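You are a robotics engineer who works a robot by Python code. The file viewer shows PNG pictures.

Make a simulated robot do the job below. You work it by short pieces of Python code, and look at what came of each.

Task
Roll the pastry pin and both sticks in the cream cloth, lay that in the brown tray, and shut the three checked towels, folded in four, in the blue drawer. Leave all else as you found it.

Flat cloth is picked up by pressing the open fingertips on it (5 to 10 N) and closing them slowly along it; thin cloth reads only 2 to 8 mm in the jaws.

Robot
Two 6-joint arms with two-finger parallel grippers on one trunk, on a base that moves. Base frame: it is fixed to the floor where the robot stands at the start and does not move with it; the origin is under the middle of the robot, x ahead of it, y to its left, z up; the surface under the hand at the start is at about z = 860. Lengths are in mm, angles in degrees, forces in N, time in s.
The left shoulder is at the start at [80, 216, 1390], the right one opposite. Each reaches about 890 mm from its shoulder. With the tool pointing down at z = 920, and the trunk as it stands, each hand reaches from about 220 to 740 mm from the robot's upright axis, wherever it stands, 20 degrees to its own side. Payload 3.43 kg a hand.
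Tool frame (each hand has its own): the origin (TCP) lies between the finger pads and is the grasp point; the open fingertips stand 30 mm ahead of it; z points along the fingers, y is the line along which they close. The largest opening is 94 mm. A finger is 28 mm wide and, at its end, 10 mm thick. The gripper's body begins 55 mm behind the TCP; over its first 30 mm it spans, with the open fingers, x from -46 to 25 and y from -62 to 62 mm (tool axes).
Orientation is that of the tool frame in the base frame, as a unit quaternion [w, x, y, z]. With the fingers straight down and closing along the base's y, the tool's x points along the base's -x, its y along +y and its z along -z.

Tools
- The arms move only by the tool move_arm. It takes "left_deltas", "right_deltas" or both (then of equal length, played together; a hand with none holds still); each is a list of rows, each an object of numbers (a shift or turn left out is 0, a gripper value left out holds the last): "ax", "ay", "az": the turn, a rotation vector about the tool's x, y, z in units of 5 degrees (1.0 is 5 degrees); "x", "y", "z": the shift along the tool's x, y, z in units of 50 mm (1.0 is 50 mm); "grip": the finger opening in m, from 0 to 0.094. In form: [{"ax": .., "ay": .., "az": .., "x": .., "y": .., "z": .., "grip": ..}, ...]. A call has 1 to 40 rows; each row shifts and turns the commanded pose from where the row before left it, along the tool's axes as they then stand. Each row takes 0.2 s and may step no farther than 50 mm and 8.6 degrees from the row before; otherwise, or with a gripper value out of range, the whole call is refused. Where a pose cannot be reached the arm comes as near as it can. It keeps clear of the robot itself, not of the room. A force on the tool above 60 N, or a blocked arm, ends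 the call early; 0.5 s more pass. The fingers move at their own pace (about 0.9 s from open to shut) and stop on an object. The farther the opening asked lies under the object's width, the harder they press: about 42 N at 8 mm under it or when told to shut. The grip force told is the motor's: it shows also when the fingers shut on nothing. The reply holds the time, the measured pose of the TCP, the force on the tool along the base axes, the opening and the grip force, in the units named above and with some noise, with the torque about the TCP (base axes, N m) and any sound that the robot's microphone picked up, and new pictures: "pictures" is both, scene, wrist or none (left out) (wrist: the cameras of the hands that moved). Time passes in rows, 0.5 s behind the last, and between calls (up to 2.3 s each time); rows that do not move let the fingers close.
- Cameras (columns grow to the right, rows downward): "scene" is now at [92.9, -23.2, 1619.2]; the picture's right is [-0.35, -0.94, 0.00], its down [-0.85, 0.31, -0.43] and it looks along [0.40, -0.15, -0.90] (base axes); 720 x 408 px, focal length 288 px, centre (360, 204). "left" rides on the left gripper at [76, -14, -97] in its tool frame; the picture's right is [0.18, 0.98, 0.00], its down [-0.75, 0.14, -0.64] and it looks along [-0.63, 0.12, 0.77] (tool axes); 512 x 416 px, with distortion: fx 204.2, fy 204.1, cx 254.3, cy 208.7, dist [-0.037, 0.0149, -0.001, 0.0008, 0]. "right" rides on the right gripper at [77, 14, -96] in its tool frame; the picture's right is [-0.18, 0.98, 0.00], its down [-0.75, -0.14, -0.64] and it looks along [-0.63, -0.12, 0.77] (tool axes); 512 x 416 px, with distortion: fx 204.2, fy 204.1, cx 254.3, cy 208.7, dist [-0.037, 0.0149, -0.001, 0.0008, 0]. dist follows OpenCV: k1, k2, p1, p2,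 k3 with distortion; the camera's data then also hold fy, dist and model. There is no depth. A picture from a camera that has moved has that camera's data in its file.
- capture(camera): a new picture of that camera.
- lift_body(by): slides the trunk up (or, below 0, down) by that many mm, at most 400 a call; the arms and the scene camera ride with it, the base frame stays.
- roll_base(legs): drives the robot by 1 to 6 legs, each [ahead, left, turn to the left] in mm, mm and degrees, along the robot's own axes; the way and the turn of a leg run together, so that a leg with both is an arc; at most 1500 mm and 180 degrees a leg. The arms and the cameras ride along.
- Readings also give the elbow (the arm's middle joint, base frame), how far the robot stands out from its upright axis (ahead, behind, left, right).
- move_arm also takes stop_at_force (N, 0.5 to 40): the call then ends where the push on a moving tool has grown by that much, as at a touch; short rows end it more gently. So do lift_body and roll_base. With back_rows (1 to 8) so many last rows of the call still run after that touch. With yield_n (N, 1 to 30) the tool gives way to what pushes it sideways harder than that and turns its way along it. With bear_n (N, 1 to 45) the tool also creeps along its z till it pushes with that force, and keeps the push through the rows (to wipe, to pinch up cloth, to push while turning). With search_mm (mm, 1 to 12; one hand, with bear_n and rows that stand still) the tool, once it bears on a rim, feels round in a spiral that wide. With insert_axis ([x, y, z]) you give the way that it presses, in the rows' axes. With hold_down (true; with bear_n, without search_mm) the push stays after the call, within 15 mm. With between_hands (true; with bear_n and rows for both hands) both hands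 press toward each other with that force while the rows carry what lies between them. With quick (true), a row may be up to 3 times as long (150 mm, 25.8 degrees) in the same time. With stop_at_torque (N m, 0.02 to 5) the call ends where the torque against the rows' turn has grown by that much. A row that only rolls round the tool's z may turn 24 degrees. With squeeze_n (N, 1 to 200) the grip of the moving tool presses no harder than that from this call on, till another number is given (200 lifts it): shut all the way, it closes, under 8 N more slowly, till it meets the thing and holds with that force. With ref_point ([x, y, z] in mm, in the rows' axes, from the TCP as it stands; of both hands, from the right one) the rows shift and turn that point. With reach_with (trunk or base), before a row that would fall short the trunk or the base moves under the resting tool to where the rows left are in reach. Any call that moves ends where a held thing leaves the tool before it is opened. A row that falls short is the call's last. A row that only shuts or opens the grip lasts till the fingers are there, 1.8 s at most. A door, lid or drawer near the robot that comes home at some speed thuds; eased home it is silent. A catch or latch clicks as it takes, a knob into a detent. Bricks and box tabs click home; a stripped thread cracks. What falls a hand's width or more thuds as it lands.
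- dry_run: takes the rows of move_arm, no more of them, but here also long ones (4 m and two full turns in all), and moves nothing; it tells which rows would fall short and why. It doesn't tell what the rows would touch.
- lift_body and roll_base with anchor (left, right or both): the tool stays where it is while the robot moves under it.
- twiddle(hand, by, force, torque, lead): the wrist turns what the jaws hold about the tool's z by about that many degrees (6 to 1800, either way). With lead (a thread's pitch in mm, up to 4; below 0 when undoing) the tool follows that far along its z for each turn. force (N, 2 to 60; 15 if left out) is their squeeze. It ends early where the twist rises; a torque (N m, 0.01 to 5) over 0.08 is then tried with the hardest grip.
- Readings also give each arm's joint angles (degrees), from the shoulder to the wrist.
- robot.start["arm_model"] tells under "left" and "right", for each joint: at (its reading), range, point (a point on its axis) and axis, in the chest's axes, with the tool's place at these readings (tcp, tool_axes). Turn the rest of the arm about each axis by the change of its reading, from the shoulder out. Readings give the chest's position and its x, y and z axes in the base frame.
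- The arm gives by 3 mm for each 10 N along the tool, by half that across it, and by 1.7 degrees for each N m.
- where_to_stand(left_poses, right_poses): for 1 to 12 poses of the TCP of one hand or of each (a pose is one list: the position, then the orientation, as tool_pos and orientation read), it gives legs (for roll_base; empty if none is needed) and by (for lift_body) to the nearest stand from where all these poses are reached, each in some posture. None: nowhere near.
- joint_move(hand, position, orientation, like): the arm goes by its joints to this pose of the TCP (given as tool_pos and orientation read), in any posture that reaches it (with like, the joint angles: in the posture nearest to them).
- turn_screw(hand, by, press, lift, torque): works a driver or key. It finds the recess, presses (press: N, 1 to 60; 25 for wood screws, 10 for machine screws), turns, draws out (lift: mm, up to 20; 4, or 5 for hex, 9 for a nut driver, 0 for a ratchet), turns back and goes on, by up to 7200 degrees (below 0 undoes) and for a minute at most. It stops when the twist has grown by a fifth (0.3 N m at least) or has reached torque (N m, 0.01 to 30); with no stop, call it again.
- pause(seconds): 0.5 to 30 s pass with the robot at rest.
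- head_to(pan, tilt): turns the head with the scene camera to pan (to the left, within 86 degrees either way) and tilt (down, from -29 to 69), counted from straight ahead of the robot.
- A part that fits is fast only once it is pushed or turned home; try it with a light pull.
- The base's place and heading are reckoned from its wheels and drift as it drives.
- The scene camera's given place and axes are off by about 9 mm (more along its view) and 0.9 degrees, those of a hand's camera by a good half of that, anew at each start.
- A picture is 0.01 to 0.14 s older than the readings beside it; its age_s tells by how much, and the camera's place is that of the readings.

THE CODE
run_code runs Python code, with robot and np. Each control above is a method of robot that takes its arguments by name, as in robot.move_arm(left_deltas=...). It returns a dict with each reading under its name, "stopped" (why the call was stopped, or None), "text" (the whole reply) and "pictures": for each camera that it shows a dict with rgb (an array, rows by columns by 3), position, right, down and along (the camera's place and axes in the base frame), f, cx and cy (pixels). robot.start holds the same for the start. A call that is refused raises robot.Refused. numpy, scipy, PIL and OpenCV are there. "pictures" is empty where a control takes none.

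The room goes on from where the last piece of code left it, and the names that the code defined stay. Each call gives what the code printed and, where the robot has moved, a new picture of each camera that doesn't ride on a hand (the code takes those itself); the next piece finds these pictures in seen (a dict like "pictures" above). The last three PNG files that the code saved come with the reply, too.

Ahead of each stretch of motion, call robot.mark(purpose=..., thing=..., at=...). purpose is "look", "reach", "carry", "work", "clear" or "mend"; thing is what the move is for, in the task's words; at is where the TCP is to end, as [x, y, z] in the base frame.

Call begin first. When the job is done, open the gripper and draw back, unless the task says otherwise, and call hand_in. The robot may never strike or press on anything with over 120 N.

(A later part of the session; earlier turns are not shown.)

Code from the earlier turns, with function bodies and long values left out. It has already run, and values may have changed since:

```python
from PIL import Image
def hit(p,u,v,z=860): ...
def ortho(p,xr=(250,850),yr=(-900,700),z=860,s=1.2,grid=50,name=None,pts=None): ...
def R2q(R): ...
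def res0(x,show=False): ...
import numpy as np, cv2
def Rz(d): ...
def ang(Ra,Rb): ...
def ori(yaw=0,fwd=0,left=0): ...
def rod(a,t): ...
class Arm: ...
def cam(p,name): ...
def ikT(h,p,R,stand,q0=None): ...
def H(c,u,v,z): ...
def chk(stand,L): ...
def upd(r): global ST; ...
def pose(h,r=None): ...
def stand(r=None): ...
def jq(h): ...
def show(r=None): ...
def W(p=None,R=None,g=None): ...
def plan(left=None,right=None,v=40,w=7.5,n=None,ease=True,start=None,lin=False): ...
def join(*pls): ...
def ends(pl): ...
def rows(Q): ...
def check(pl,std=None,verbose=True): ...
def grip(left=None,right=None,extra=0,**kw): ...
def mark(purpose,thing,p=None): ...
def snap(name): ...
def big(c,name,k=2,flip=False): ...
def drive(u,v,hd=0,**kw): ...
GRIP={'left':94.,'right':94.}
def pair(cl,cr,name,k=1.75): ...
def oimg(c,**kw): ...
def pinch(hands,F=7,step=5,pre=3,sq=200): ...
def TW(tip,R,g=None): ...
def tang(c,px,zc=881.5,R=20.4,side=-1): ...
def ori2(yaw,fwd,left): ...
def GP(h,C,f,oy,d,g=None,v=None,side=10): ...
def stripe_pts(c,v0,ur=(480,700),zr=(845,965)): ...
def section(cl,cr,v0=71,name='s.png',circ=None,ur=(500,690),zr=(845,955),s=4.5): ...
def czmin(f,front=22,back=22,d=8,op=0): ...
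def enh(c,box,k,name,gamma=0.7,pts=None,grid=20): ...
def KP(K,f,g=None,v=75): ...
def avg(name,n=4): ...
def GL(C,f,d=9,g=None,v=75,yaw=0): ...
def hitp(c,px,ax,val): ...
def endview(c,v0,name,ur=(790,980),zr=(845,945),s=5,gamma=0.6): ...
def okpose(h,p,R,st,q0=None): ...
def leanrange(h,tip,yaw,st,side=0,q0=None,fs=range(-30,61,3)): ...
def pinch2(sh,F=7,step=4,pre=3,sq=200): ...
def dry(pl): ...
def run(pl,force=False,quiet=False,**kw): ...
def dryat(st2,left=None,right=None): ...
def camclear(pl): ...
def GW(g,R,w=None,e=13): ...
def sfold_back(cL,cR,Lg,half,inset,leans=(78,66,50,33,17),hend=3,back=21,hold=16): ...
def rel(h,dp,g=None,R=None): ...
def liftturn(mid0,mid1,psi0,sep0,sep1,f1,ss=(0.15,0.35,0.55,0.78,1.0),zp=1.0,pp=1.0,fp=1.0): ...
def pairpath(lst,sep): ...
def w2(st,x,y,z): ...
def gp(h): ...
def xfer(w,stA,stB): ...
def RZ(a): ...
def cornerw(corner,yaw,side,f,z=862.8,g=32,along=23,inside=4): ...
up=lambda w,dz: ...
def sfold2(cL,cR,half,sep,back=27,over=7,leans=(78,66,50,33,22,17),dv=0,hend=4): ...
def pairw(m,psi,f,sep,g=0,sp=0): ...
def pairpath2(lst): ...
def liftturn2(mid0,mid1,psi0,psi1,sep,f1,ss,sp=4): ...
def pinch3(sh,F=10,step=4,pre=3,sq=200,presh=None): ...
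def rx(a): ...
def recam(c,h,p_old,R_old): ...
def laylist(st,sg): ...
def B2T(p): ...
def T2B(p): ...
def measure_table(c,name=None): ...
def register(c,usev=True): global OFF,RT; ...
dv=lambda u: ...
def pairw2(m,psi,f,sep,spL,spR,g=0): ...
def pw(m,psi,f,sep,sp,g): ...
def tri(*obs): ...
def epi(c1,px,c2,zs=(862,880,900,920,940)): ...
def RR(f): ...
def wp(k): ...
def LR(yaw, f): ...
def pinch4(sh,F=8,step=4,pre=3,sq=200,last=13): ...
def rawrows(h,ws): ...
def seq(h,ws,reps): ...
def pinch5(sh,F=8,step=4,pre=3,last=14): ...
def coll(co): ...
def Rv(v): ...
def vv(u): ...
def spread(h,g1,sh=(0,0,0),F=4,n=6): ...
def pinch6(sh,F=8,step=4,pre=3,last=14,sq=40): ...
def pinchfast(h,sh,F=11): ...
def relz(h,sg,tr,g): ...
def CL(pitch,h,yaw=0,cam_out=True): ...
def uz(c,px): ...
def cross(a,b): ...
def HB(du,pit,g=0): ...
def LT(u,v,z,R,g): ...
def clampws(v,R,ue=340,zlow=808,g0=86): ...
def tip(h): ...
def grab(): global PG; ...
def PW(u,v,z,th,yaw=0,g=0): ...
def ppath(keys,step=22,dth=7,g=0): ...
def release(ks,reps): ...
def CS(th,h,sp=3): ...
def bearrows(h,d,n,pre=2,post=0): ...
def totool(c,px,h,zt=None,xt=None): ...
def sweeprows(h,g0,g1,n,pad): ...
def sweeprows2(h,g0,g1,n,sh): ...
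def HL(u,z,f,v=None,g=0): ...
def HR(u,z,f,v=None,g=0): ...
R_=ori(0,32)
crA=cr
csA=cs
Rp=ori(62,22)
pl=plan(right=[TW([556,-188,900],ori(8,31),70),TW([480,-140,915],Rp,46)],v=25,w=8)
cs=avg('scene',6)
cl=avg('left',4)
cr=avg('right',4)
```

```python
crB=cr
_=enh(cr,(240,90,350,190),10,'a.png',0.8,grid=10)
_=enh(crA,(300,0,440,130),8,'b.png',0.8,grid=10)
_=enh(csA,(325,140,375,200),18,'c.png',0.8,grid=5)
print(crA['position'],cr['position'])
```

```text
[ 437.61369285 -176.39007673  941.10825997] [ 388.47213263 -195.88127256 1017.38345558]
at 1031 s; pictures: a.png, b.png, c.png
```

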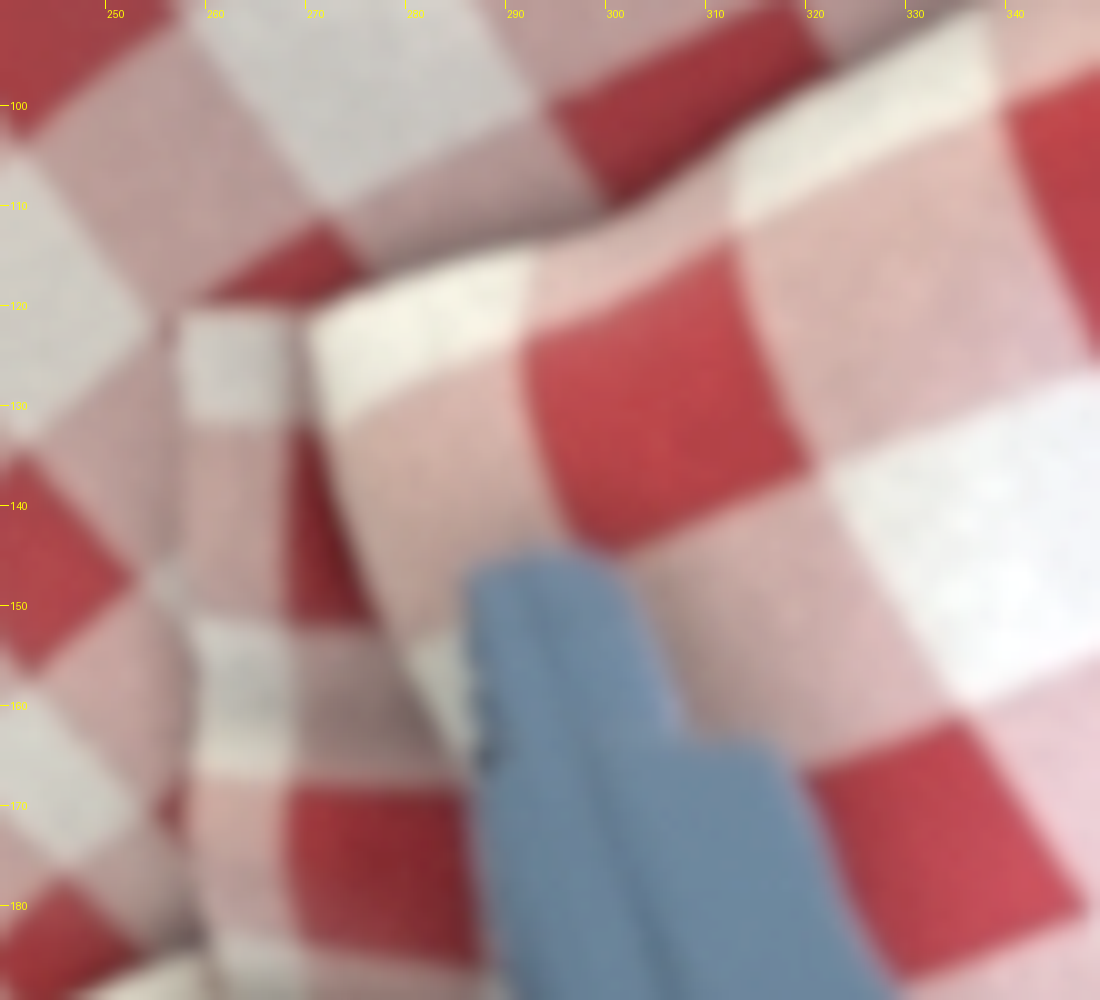

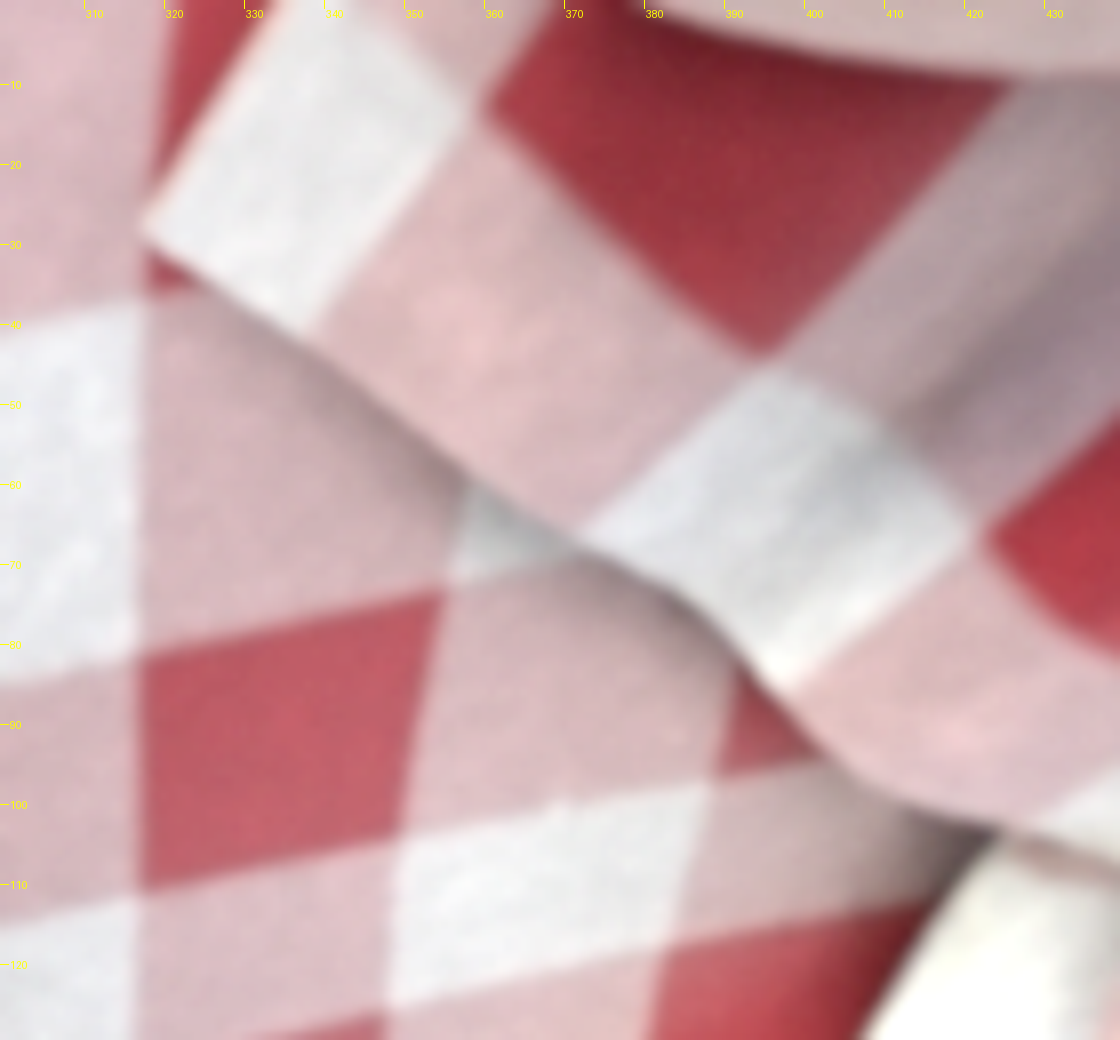

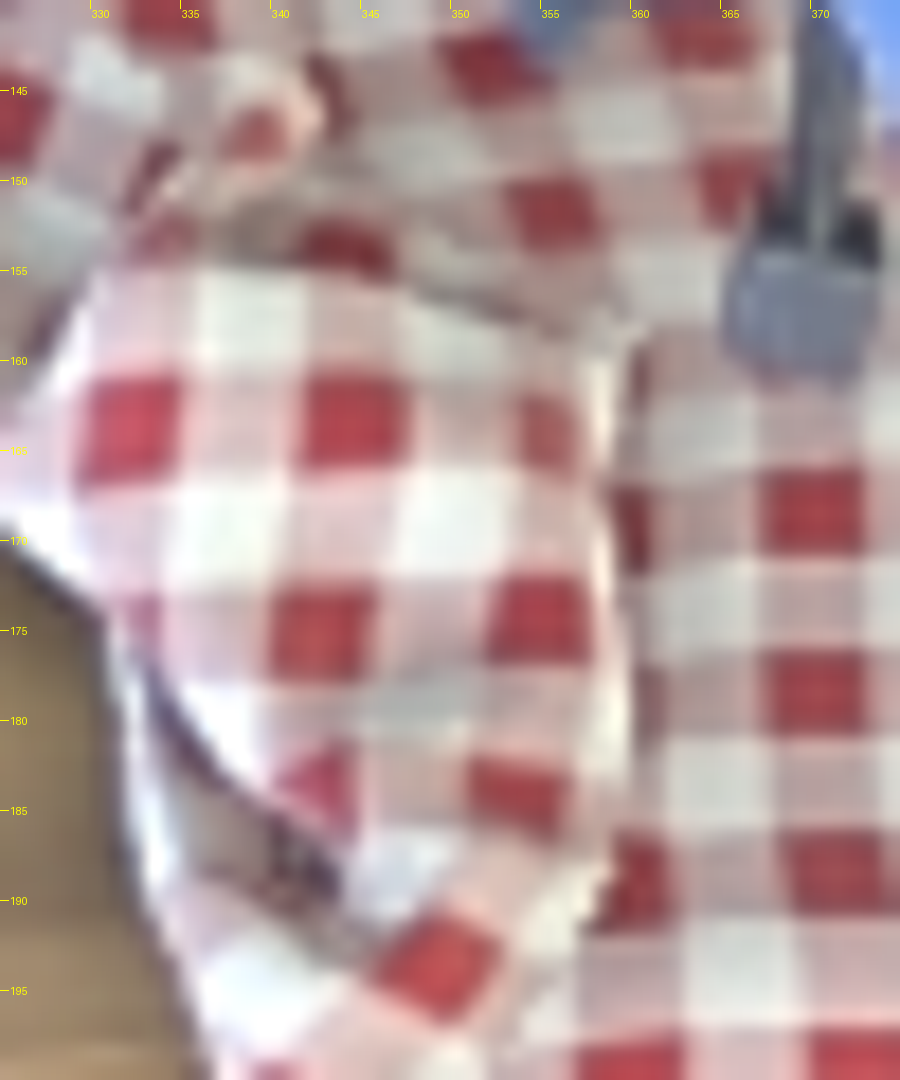

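```python
print('B',tri((crA,(317.5,28)),(crB,(257.3,120.5))))
print('flap red c1',tri((crA,(359,12.5)),(crB,(268.3,132.3))))
print('flap red c2',tri((crA,(395,45)),(crB,(267.7,152))))
print('flap red c3',tri((crA,(422,66.5)),(crB,(268.3,167.5))))
print('flap edge',tri((crA,(397,86)),(crB,(258.7,167))))
print('L1 pt',tri((crA,(316.5,37)),(crB,(256,121.5))))
# tongue squares with the scene cam
for nm,a,b in [('sq10 hem/far',(356.9,162),(291.7,123.7)),('sq10 hem/near',(357.2,166.7),(313,112.3)),('sq10 in/near',(353.3,166),(321,136.3)),('sq10b near',(347.7,166),(335.5,160.5)),('sq10b in near',(341.3,166.3),(348.5,180.5)),('sq9 hem far',(357.5,172),(339.7,100))]:
    print(nm,tri((csA,a),(crB,b)))
for px in [(270,121),(273.5,133),(279.5,153),(286,166)]:
    print(px,[hit(crB,*px,z).round(0).tolist() for z in (868,874,880)])
```

```text
B (array([ 428.7, -179.4,  954. ]), [0.9, 0.9])
flap red c1 (array([ 490.7, -136.8,  852.5]), [1.1, 1.1])
flap red c2 (array([ 493.6, -127.3,  868.7]), [1.1, 1.1])
flap red c3 (array([ 502.7, -113.7,  871. ]), [1.2, 1.2])
flap edge (array([ 512.1, -117.8,  869.5]), [0.9, 0.9])
L1 pt (array([ 427.9, -179.8,  955.4]), [0.6, 0.6])
sq10 hem/far (array([ 457.4, -140. ,  875.5]), [2.5, 2.5])
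sq10 hem/near (array([ 440.4, -138.9,  873.4]), [2.2, 2.2])
sq10 in/near (array([ 439.5, -125.3,  881.9]), [0.4, 0.4])
sq10b near (array([ 435.9, -107.4,  889.9]), [0.3, 0.3])
sq10b in near (array([434.4, -87.7, 892.9]), [0.1, 0.1])
sq9 hem far (array([ 421.8, -137.1,  871.1]), [1.3, 1.3])
(270, 121) [[472.0, -150.0, 868.0], [469.0, -152.0, 874.0], [466.0, -154.0, 880.0]]
(273.5, 133) [[476.0, -140.0, 868.0], [473.0, -142.0, 874.0], [469.0, -144.0, 880.0]]
(279.5, 153) [[483.0, -121.0, 868.0], [480.0, -124.0, 874.0], [476.0, -127.0, 880.0]]
(286, 166) [[486.0, -106.0, 868.0], [483.0, -109.0, 874.0], [479.0, -113.0, 880.0]]
at 1031 s; pictures: none, as the robot has not moved
```

```python
Rp=RZ(74)@ori(0,14)
mark('reach','red checked towel',[464,-142,899])
ws=[TW([470,-136,895],Rp,46),TW([467,-135,870],Rp,46),TW([467,-135,869.5],Rp,30),TW([467,-135,869.5],Rp,14)]
r=run({'right':seq('right',ws,[4,4,3,3])},quiet=True,stop_at_force=10)
if r['stopped'] is None:
    r=upd(robot.move_arm(right_deltas=[{'grip':0.0},{'x':0.0}])); GRIP['right']=0
show()
cr=avg('right',4)
Image.fromarray(cr['rgb'][::-1,::-1]).resize((512*3,416*3),Image.LANCZOS).save('a.png')
```

```text
left p [230.4  55.3 909. ] z [ 0.93 -0.17 -0.34] y [ 0.33 -0.06  0.94] w 58.3 gf 0.0 F [ 2.3 -0.9 -3.3] q [-12 -23 117  -4 -24 -85]
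right p [ 465.7 -142.   898.5] z [ 0.07  0.23 -0.97] y [-0.96  0.27  0.  ] w 2.4 gf 41.7 F [ 1.6  1.2 -1.5] q [-10  54  32  13 -80 -66]
stand [-246.4  -82.    -0.1 1341.8] t 1036.6 stopped None ["right joints allow a turn about the tool's z of: [230.0, -100.0]"]
at 1037 s; pictures: scene, a.png
```

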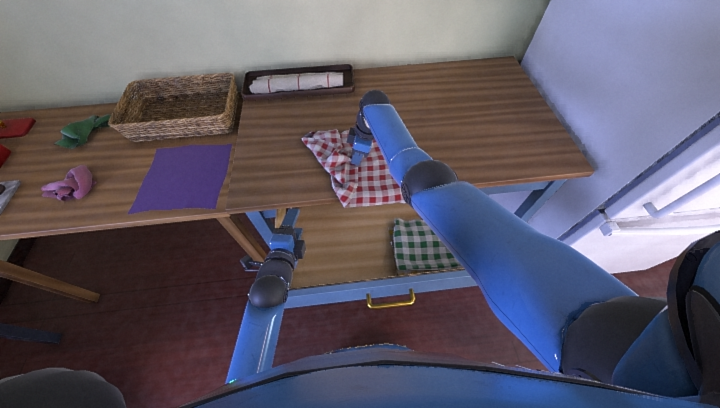

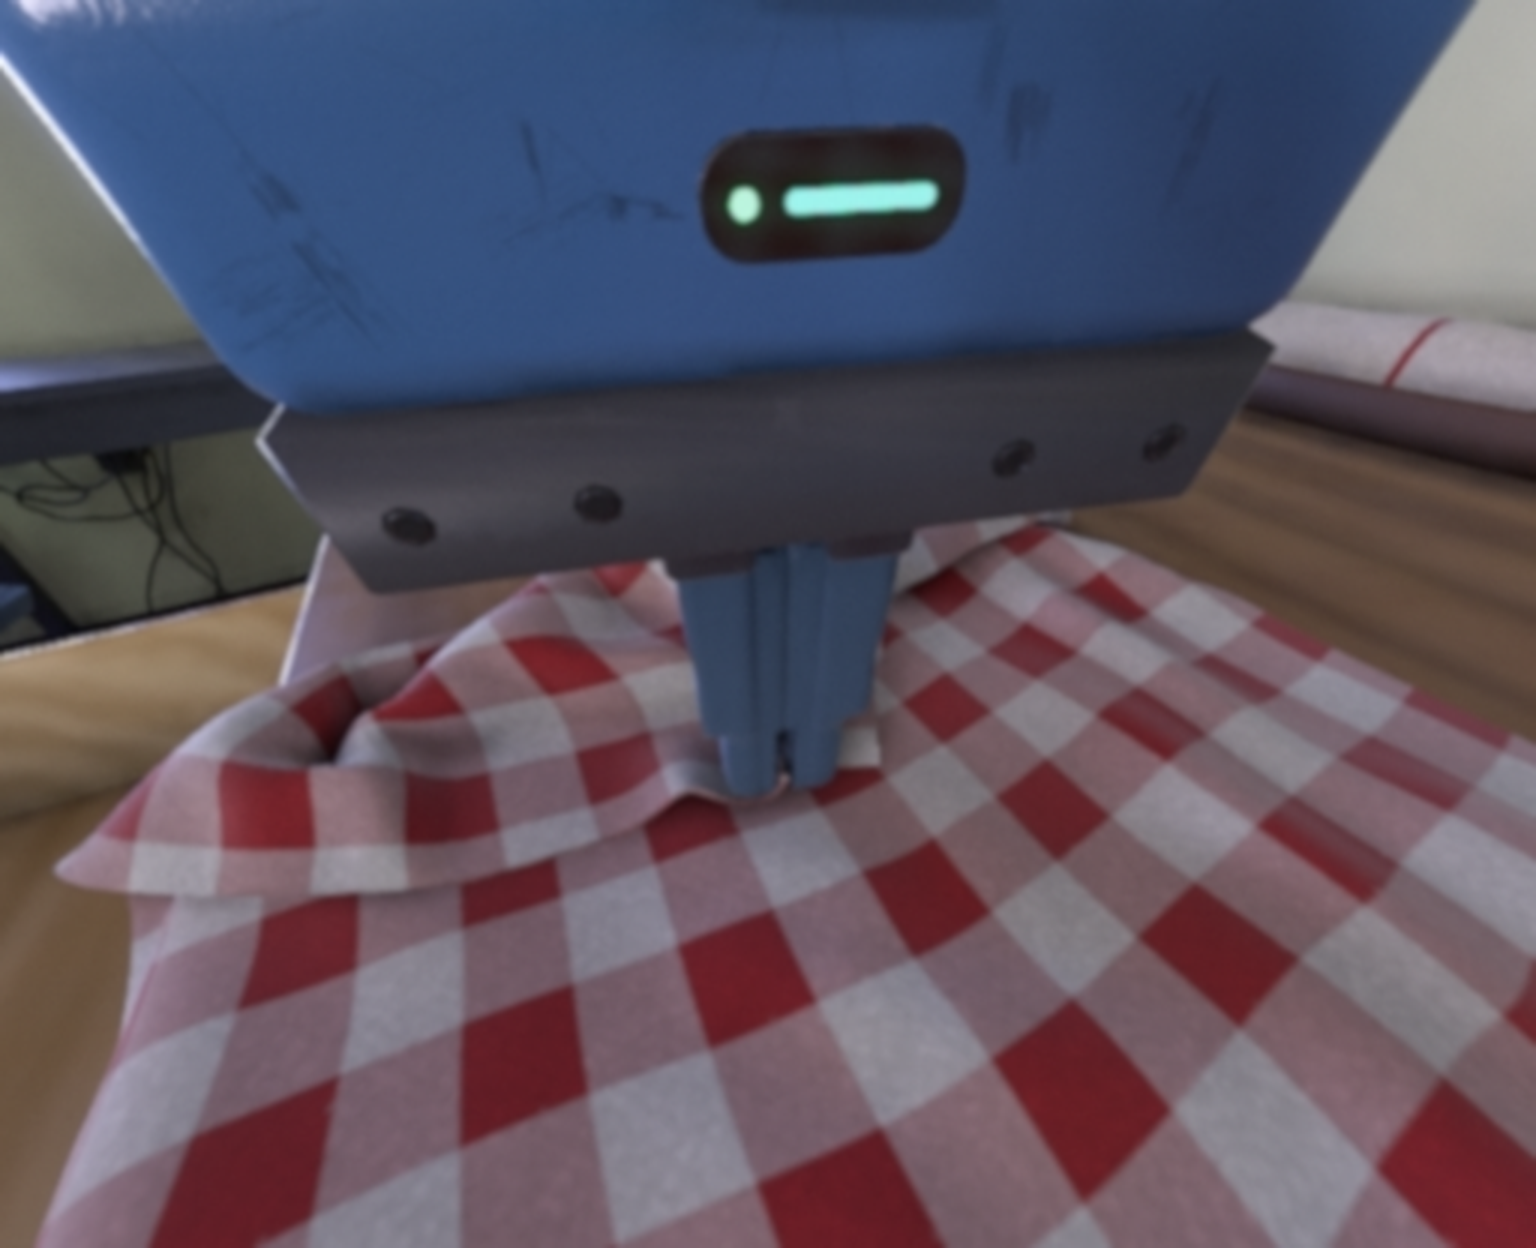

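```python
mark('mend','red checked towel',[395,-150,985])
pl=plan(right=[TW([460,-137,900],RZ(68)@ori(0,14),0),TW([400,-145,960],RZ(30)@ori(0,16),0)],v=18,w=7)
r=run(pl,quiet=True); show()
cs=avg('scene',6); cl=avg('left',4); cr=avg('right',4)
pair(cl,cr,'c.png')
Image.fromarray(cr['rgb'][::-1,::-1]).resize((512*3,416*3),Image.LANCZOS).save('a.png')
_=enh(cs,(290,110,440,230),9,'b.png',0.8,grid=10)
```

```text
left p [230.6  55.2 908.8] z [ 0.93 -0.17 -0.34] y [ 0.33 -0.06  0.94] w 58.3 gf 0.0 F [ 2.3 -1.  -3.2] q [-12 -23 117  -4 -24 -85]
right p [ 391.9 -148.9  988.6] z [ 0.24  0.14 -0.96] y [-0.5   0.87  0.  ] w 2.4 gf 41.9 F [ 0.3  2.4 -1.8] q [ -13   33   87    5 -105  -15]
stand [-246.   -82.2   -0.1 1341.8] t 1039.0 stopped None ["right joints allow a turn about the tool's z of: [180.0, -150.0]"]
at 1039 s; pictures: scene, c.png, a.png, b.png
```

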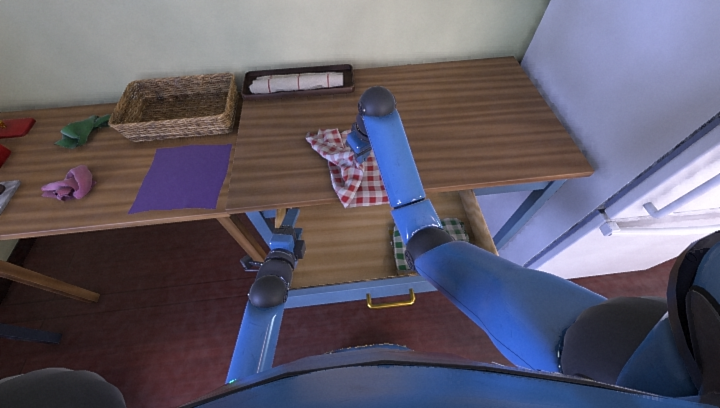

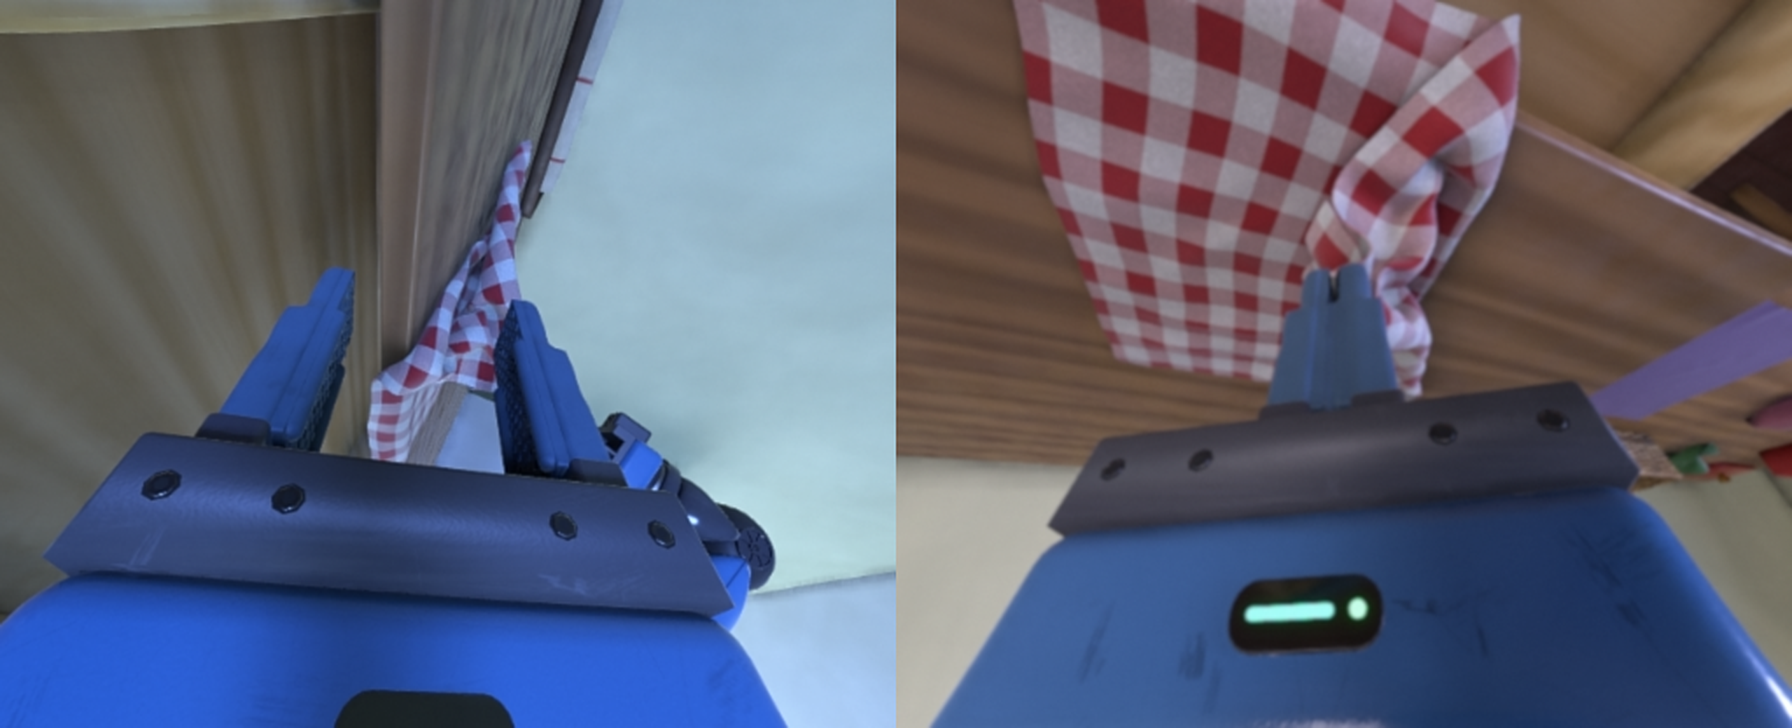

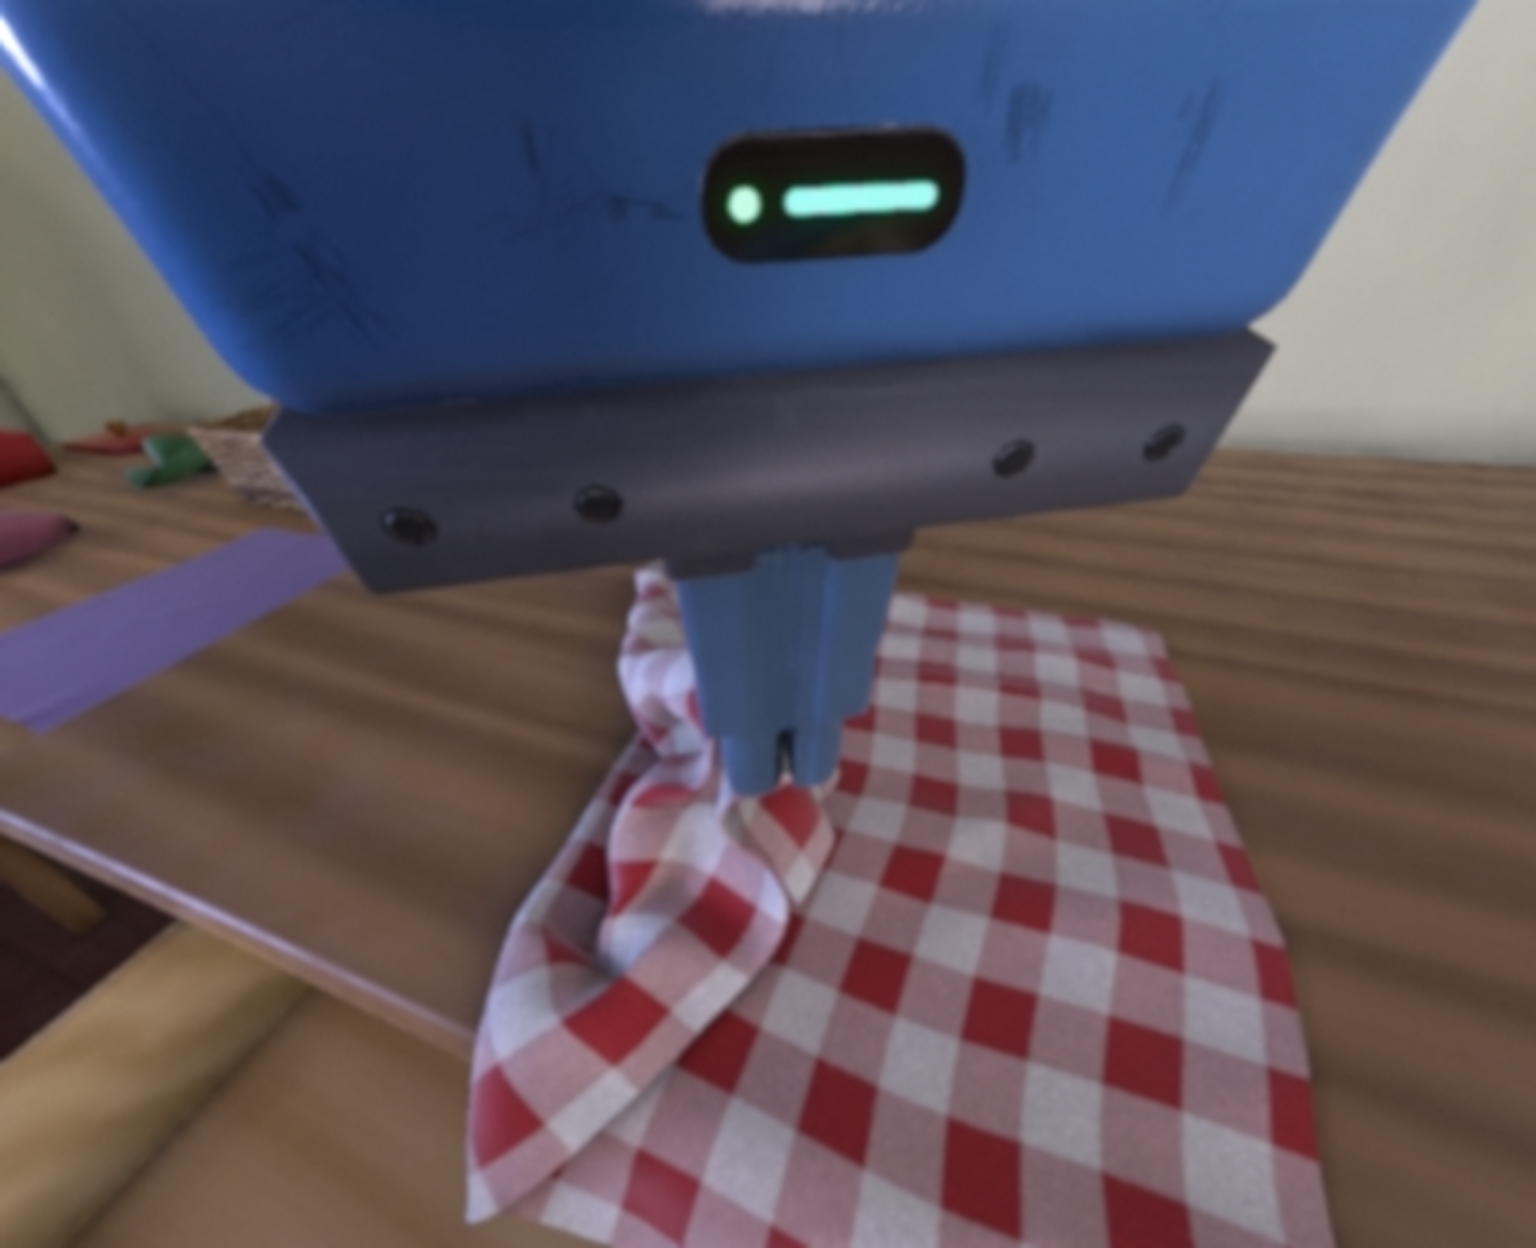

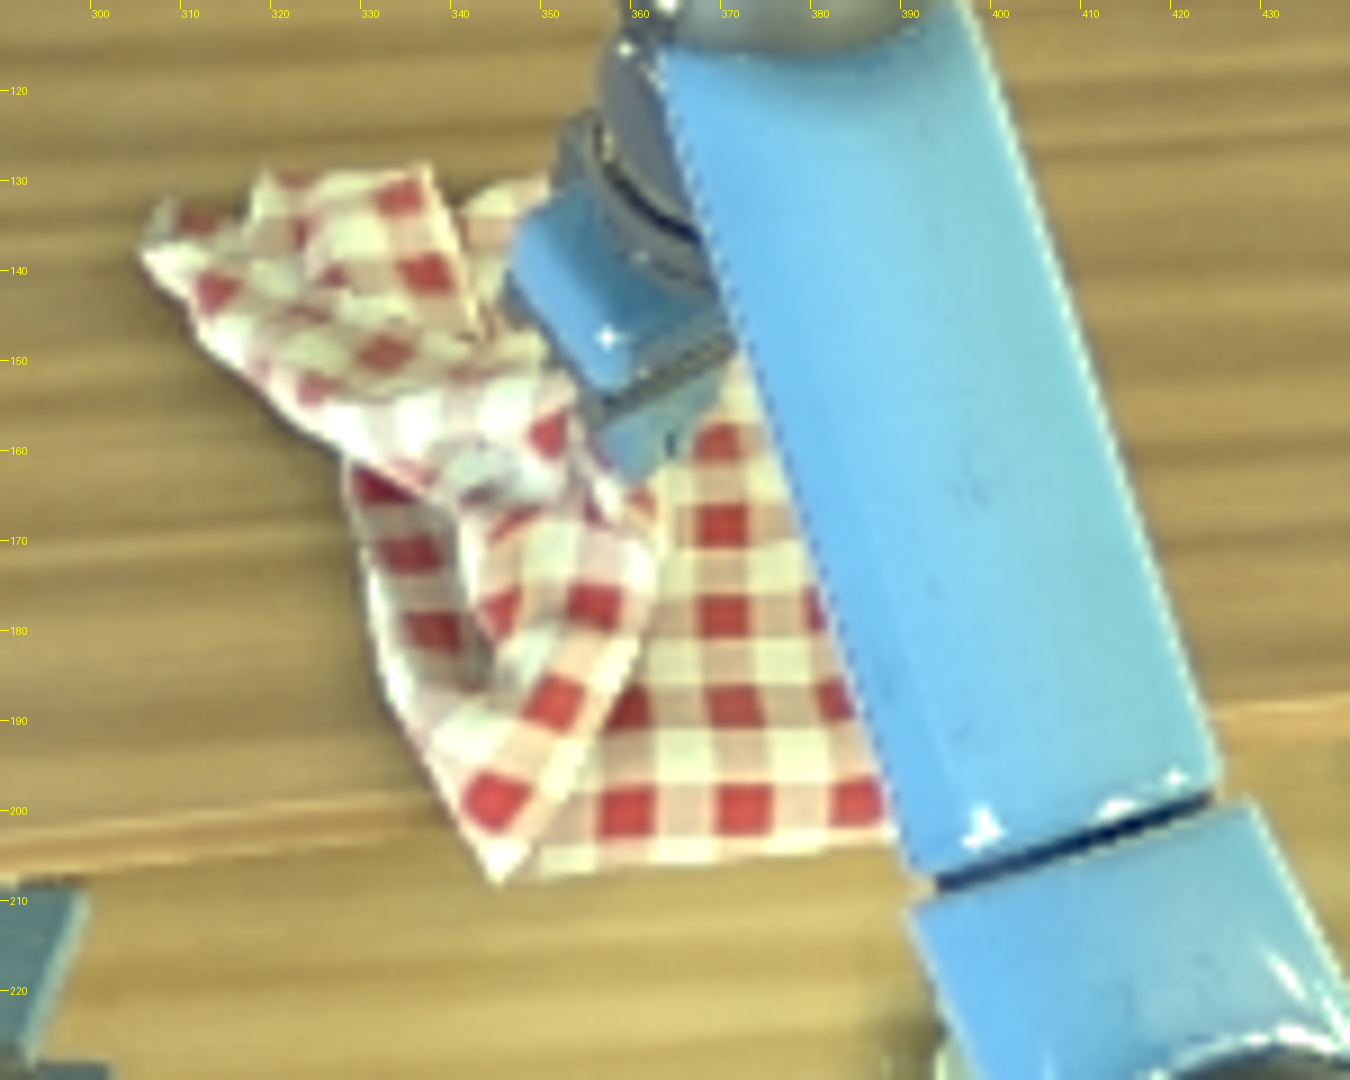

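```python
pl=plan(right=[TW([350,-85,992],RZ(14)@ori(0,29),0),TW([328,12,1000],ori(0,36),0)],v=18,w=7)
r=run(pl,quiet=True); show()
cs=avg('scene',6); cl=avg('left',4); cr=avg('right',4)
pair(cl,cr,'c.png')
_=enh(cs,(280,110,440,230),9,'b.png',0.8,grid=10)
```

```text
left p [230.4  55.3 909. ] z [ 0.93 -0.17 -0.34] y [ 0.33 -0.06  0.94] w 58.3 gf 0.0 F [ 2.3 -0.9 -3.4] q [-12 -23 117  -4 -24 -85]
right p [ 311.    12.  1023.3] z [ 0.59  0.   -0.81] y [-0.  1.  0.] w 2.4 gf 42.3 F [ 0.9 -0.8 -4.3] q [-41  26 100 -23 -96  32]
stand [-246.4  -81.9   -0.1 1341.8] t 1042.2 stopped None ["right joints allow a turn about the tool's z of: [140.0, -200.0]"]
at 1042 s; pictures: scene, c.png, b.png
```

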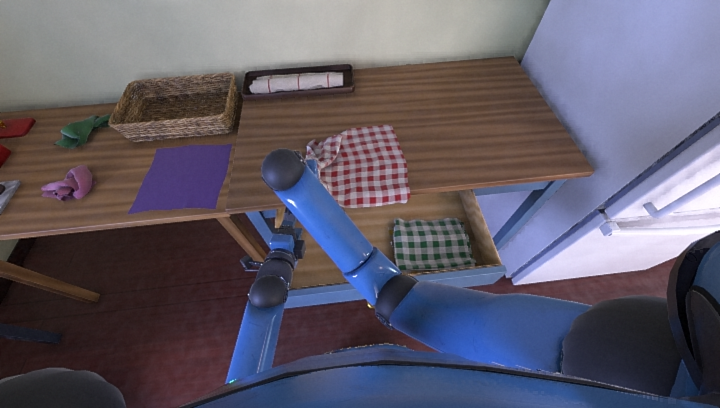

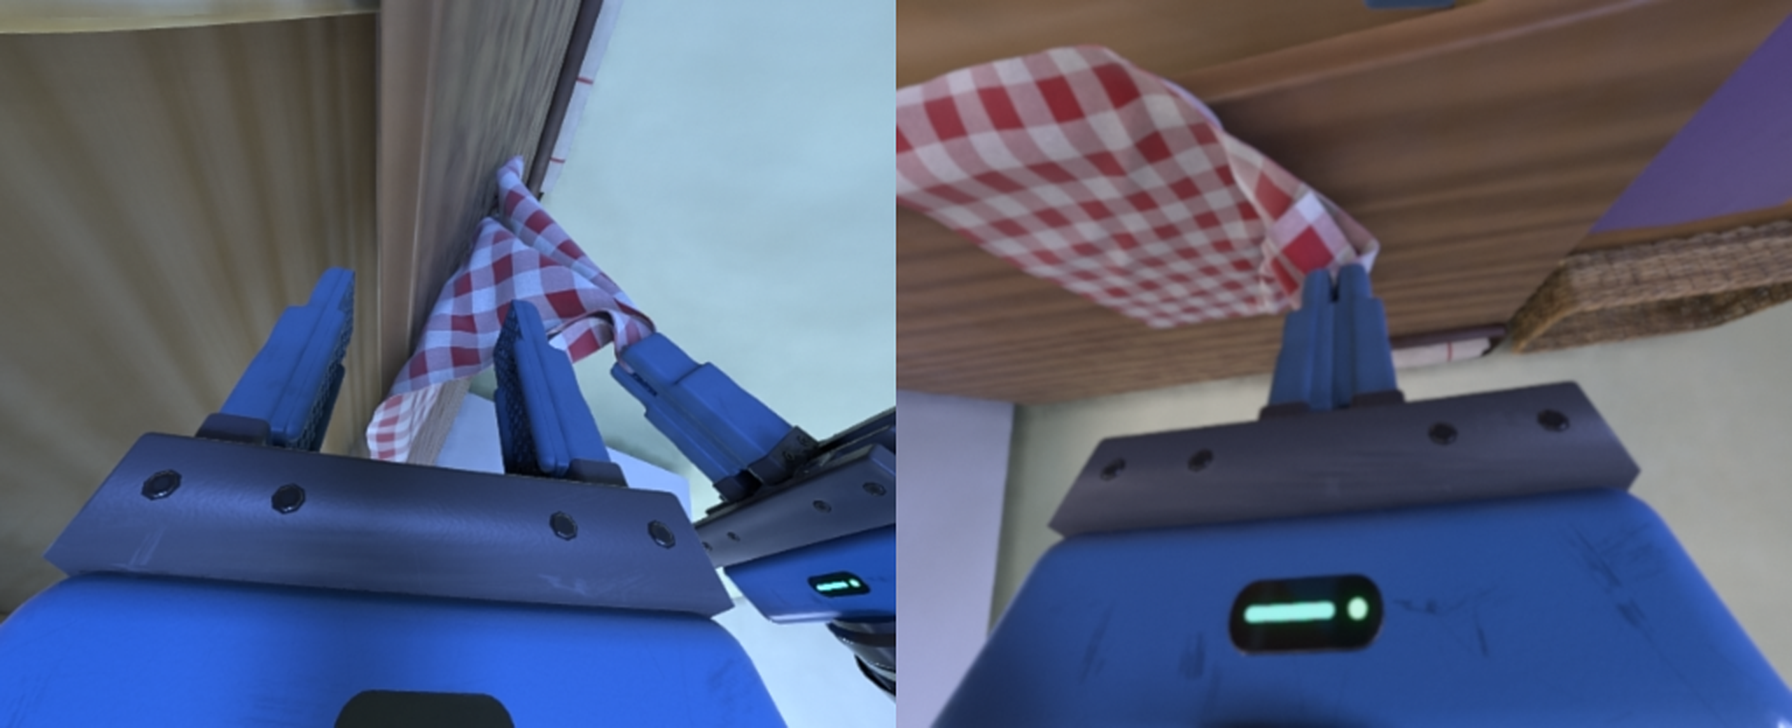

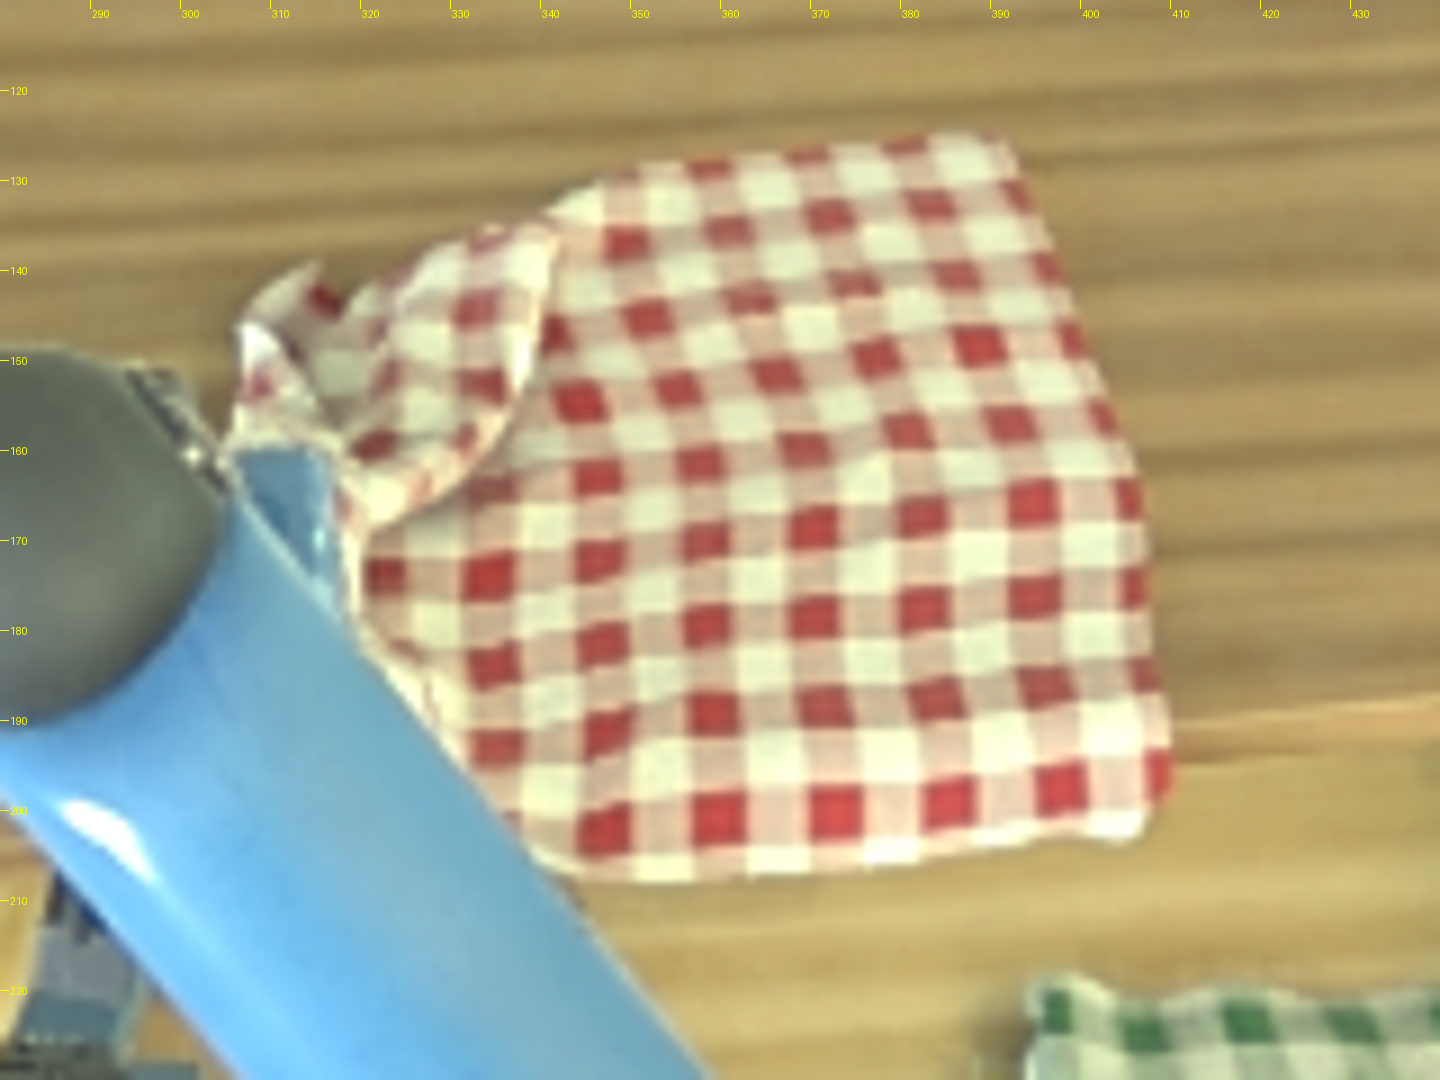

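```python
im=np.rot90(cl['rgb'][80:280,200:400],1)
Image.fromarray(im).resize((1200,1200),Image.LANCZOS).save('a.png')
im=cr['rgb'][0:200,0:320][::-1,::-1]
Image.fromarray(im).resize((1600,1000),Image.LANCZOS).save('c.png')
_=ortho(cs,(250,720),(-380,100),z=862,s=2.4,grid=50,name='b.png')
```

```text
at 1042 s; pictures: a.png, c.png, b.png
```

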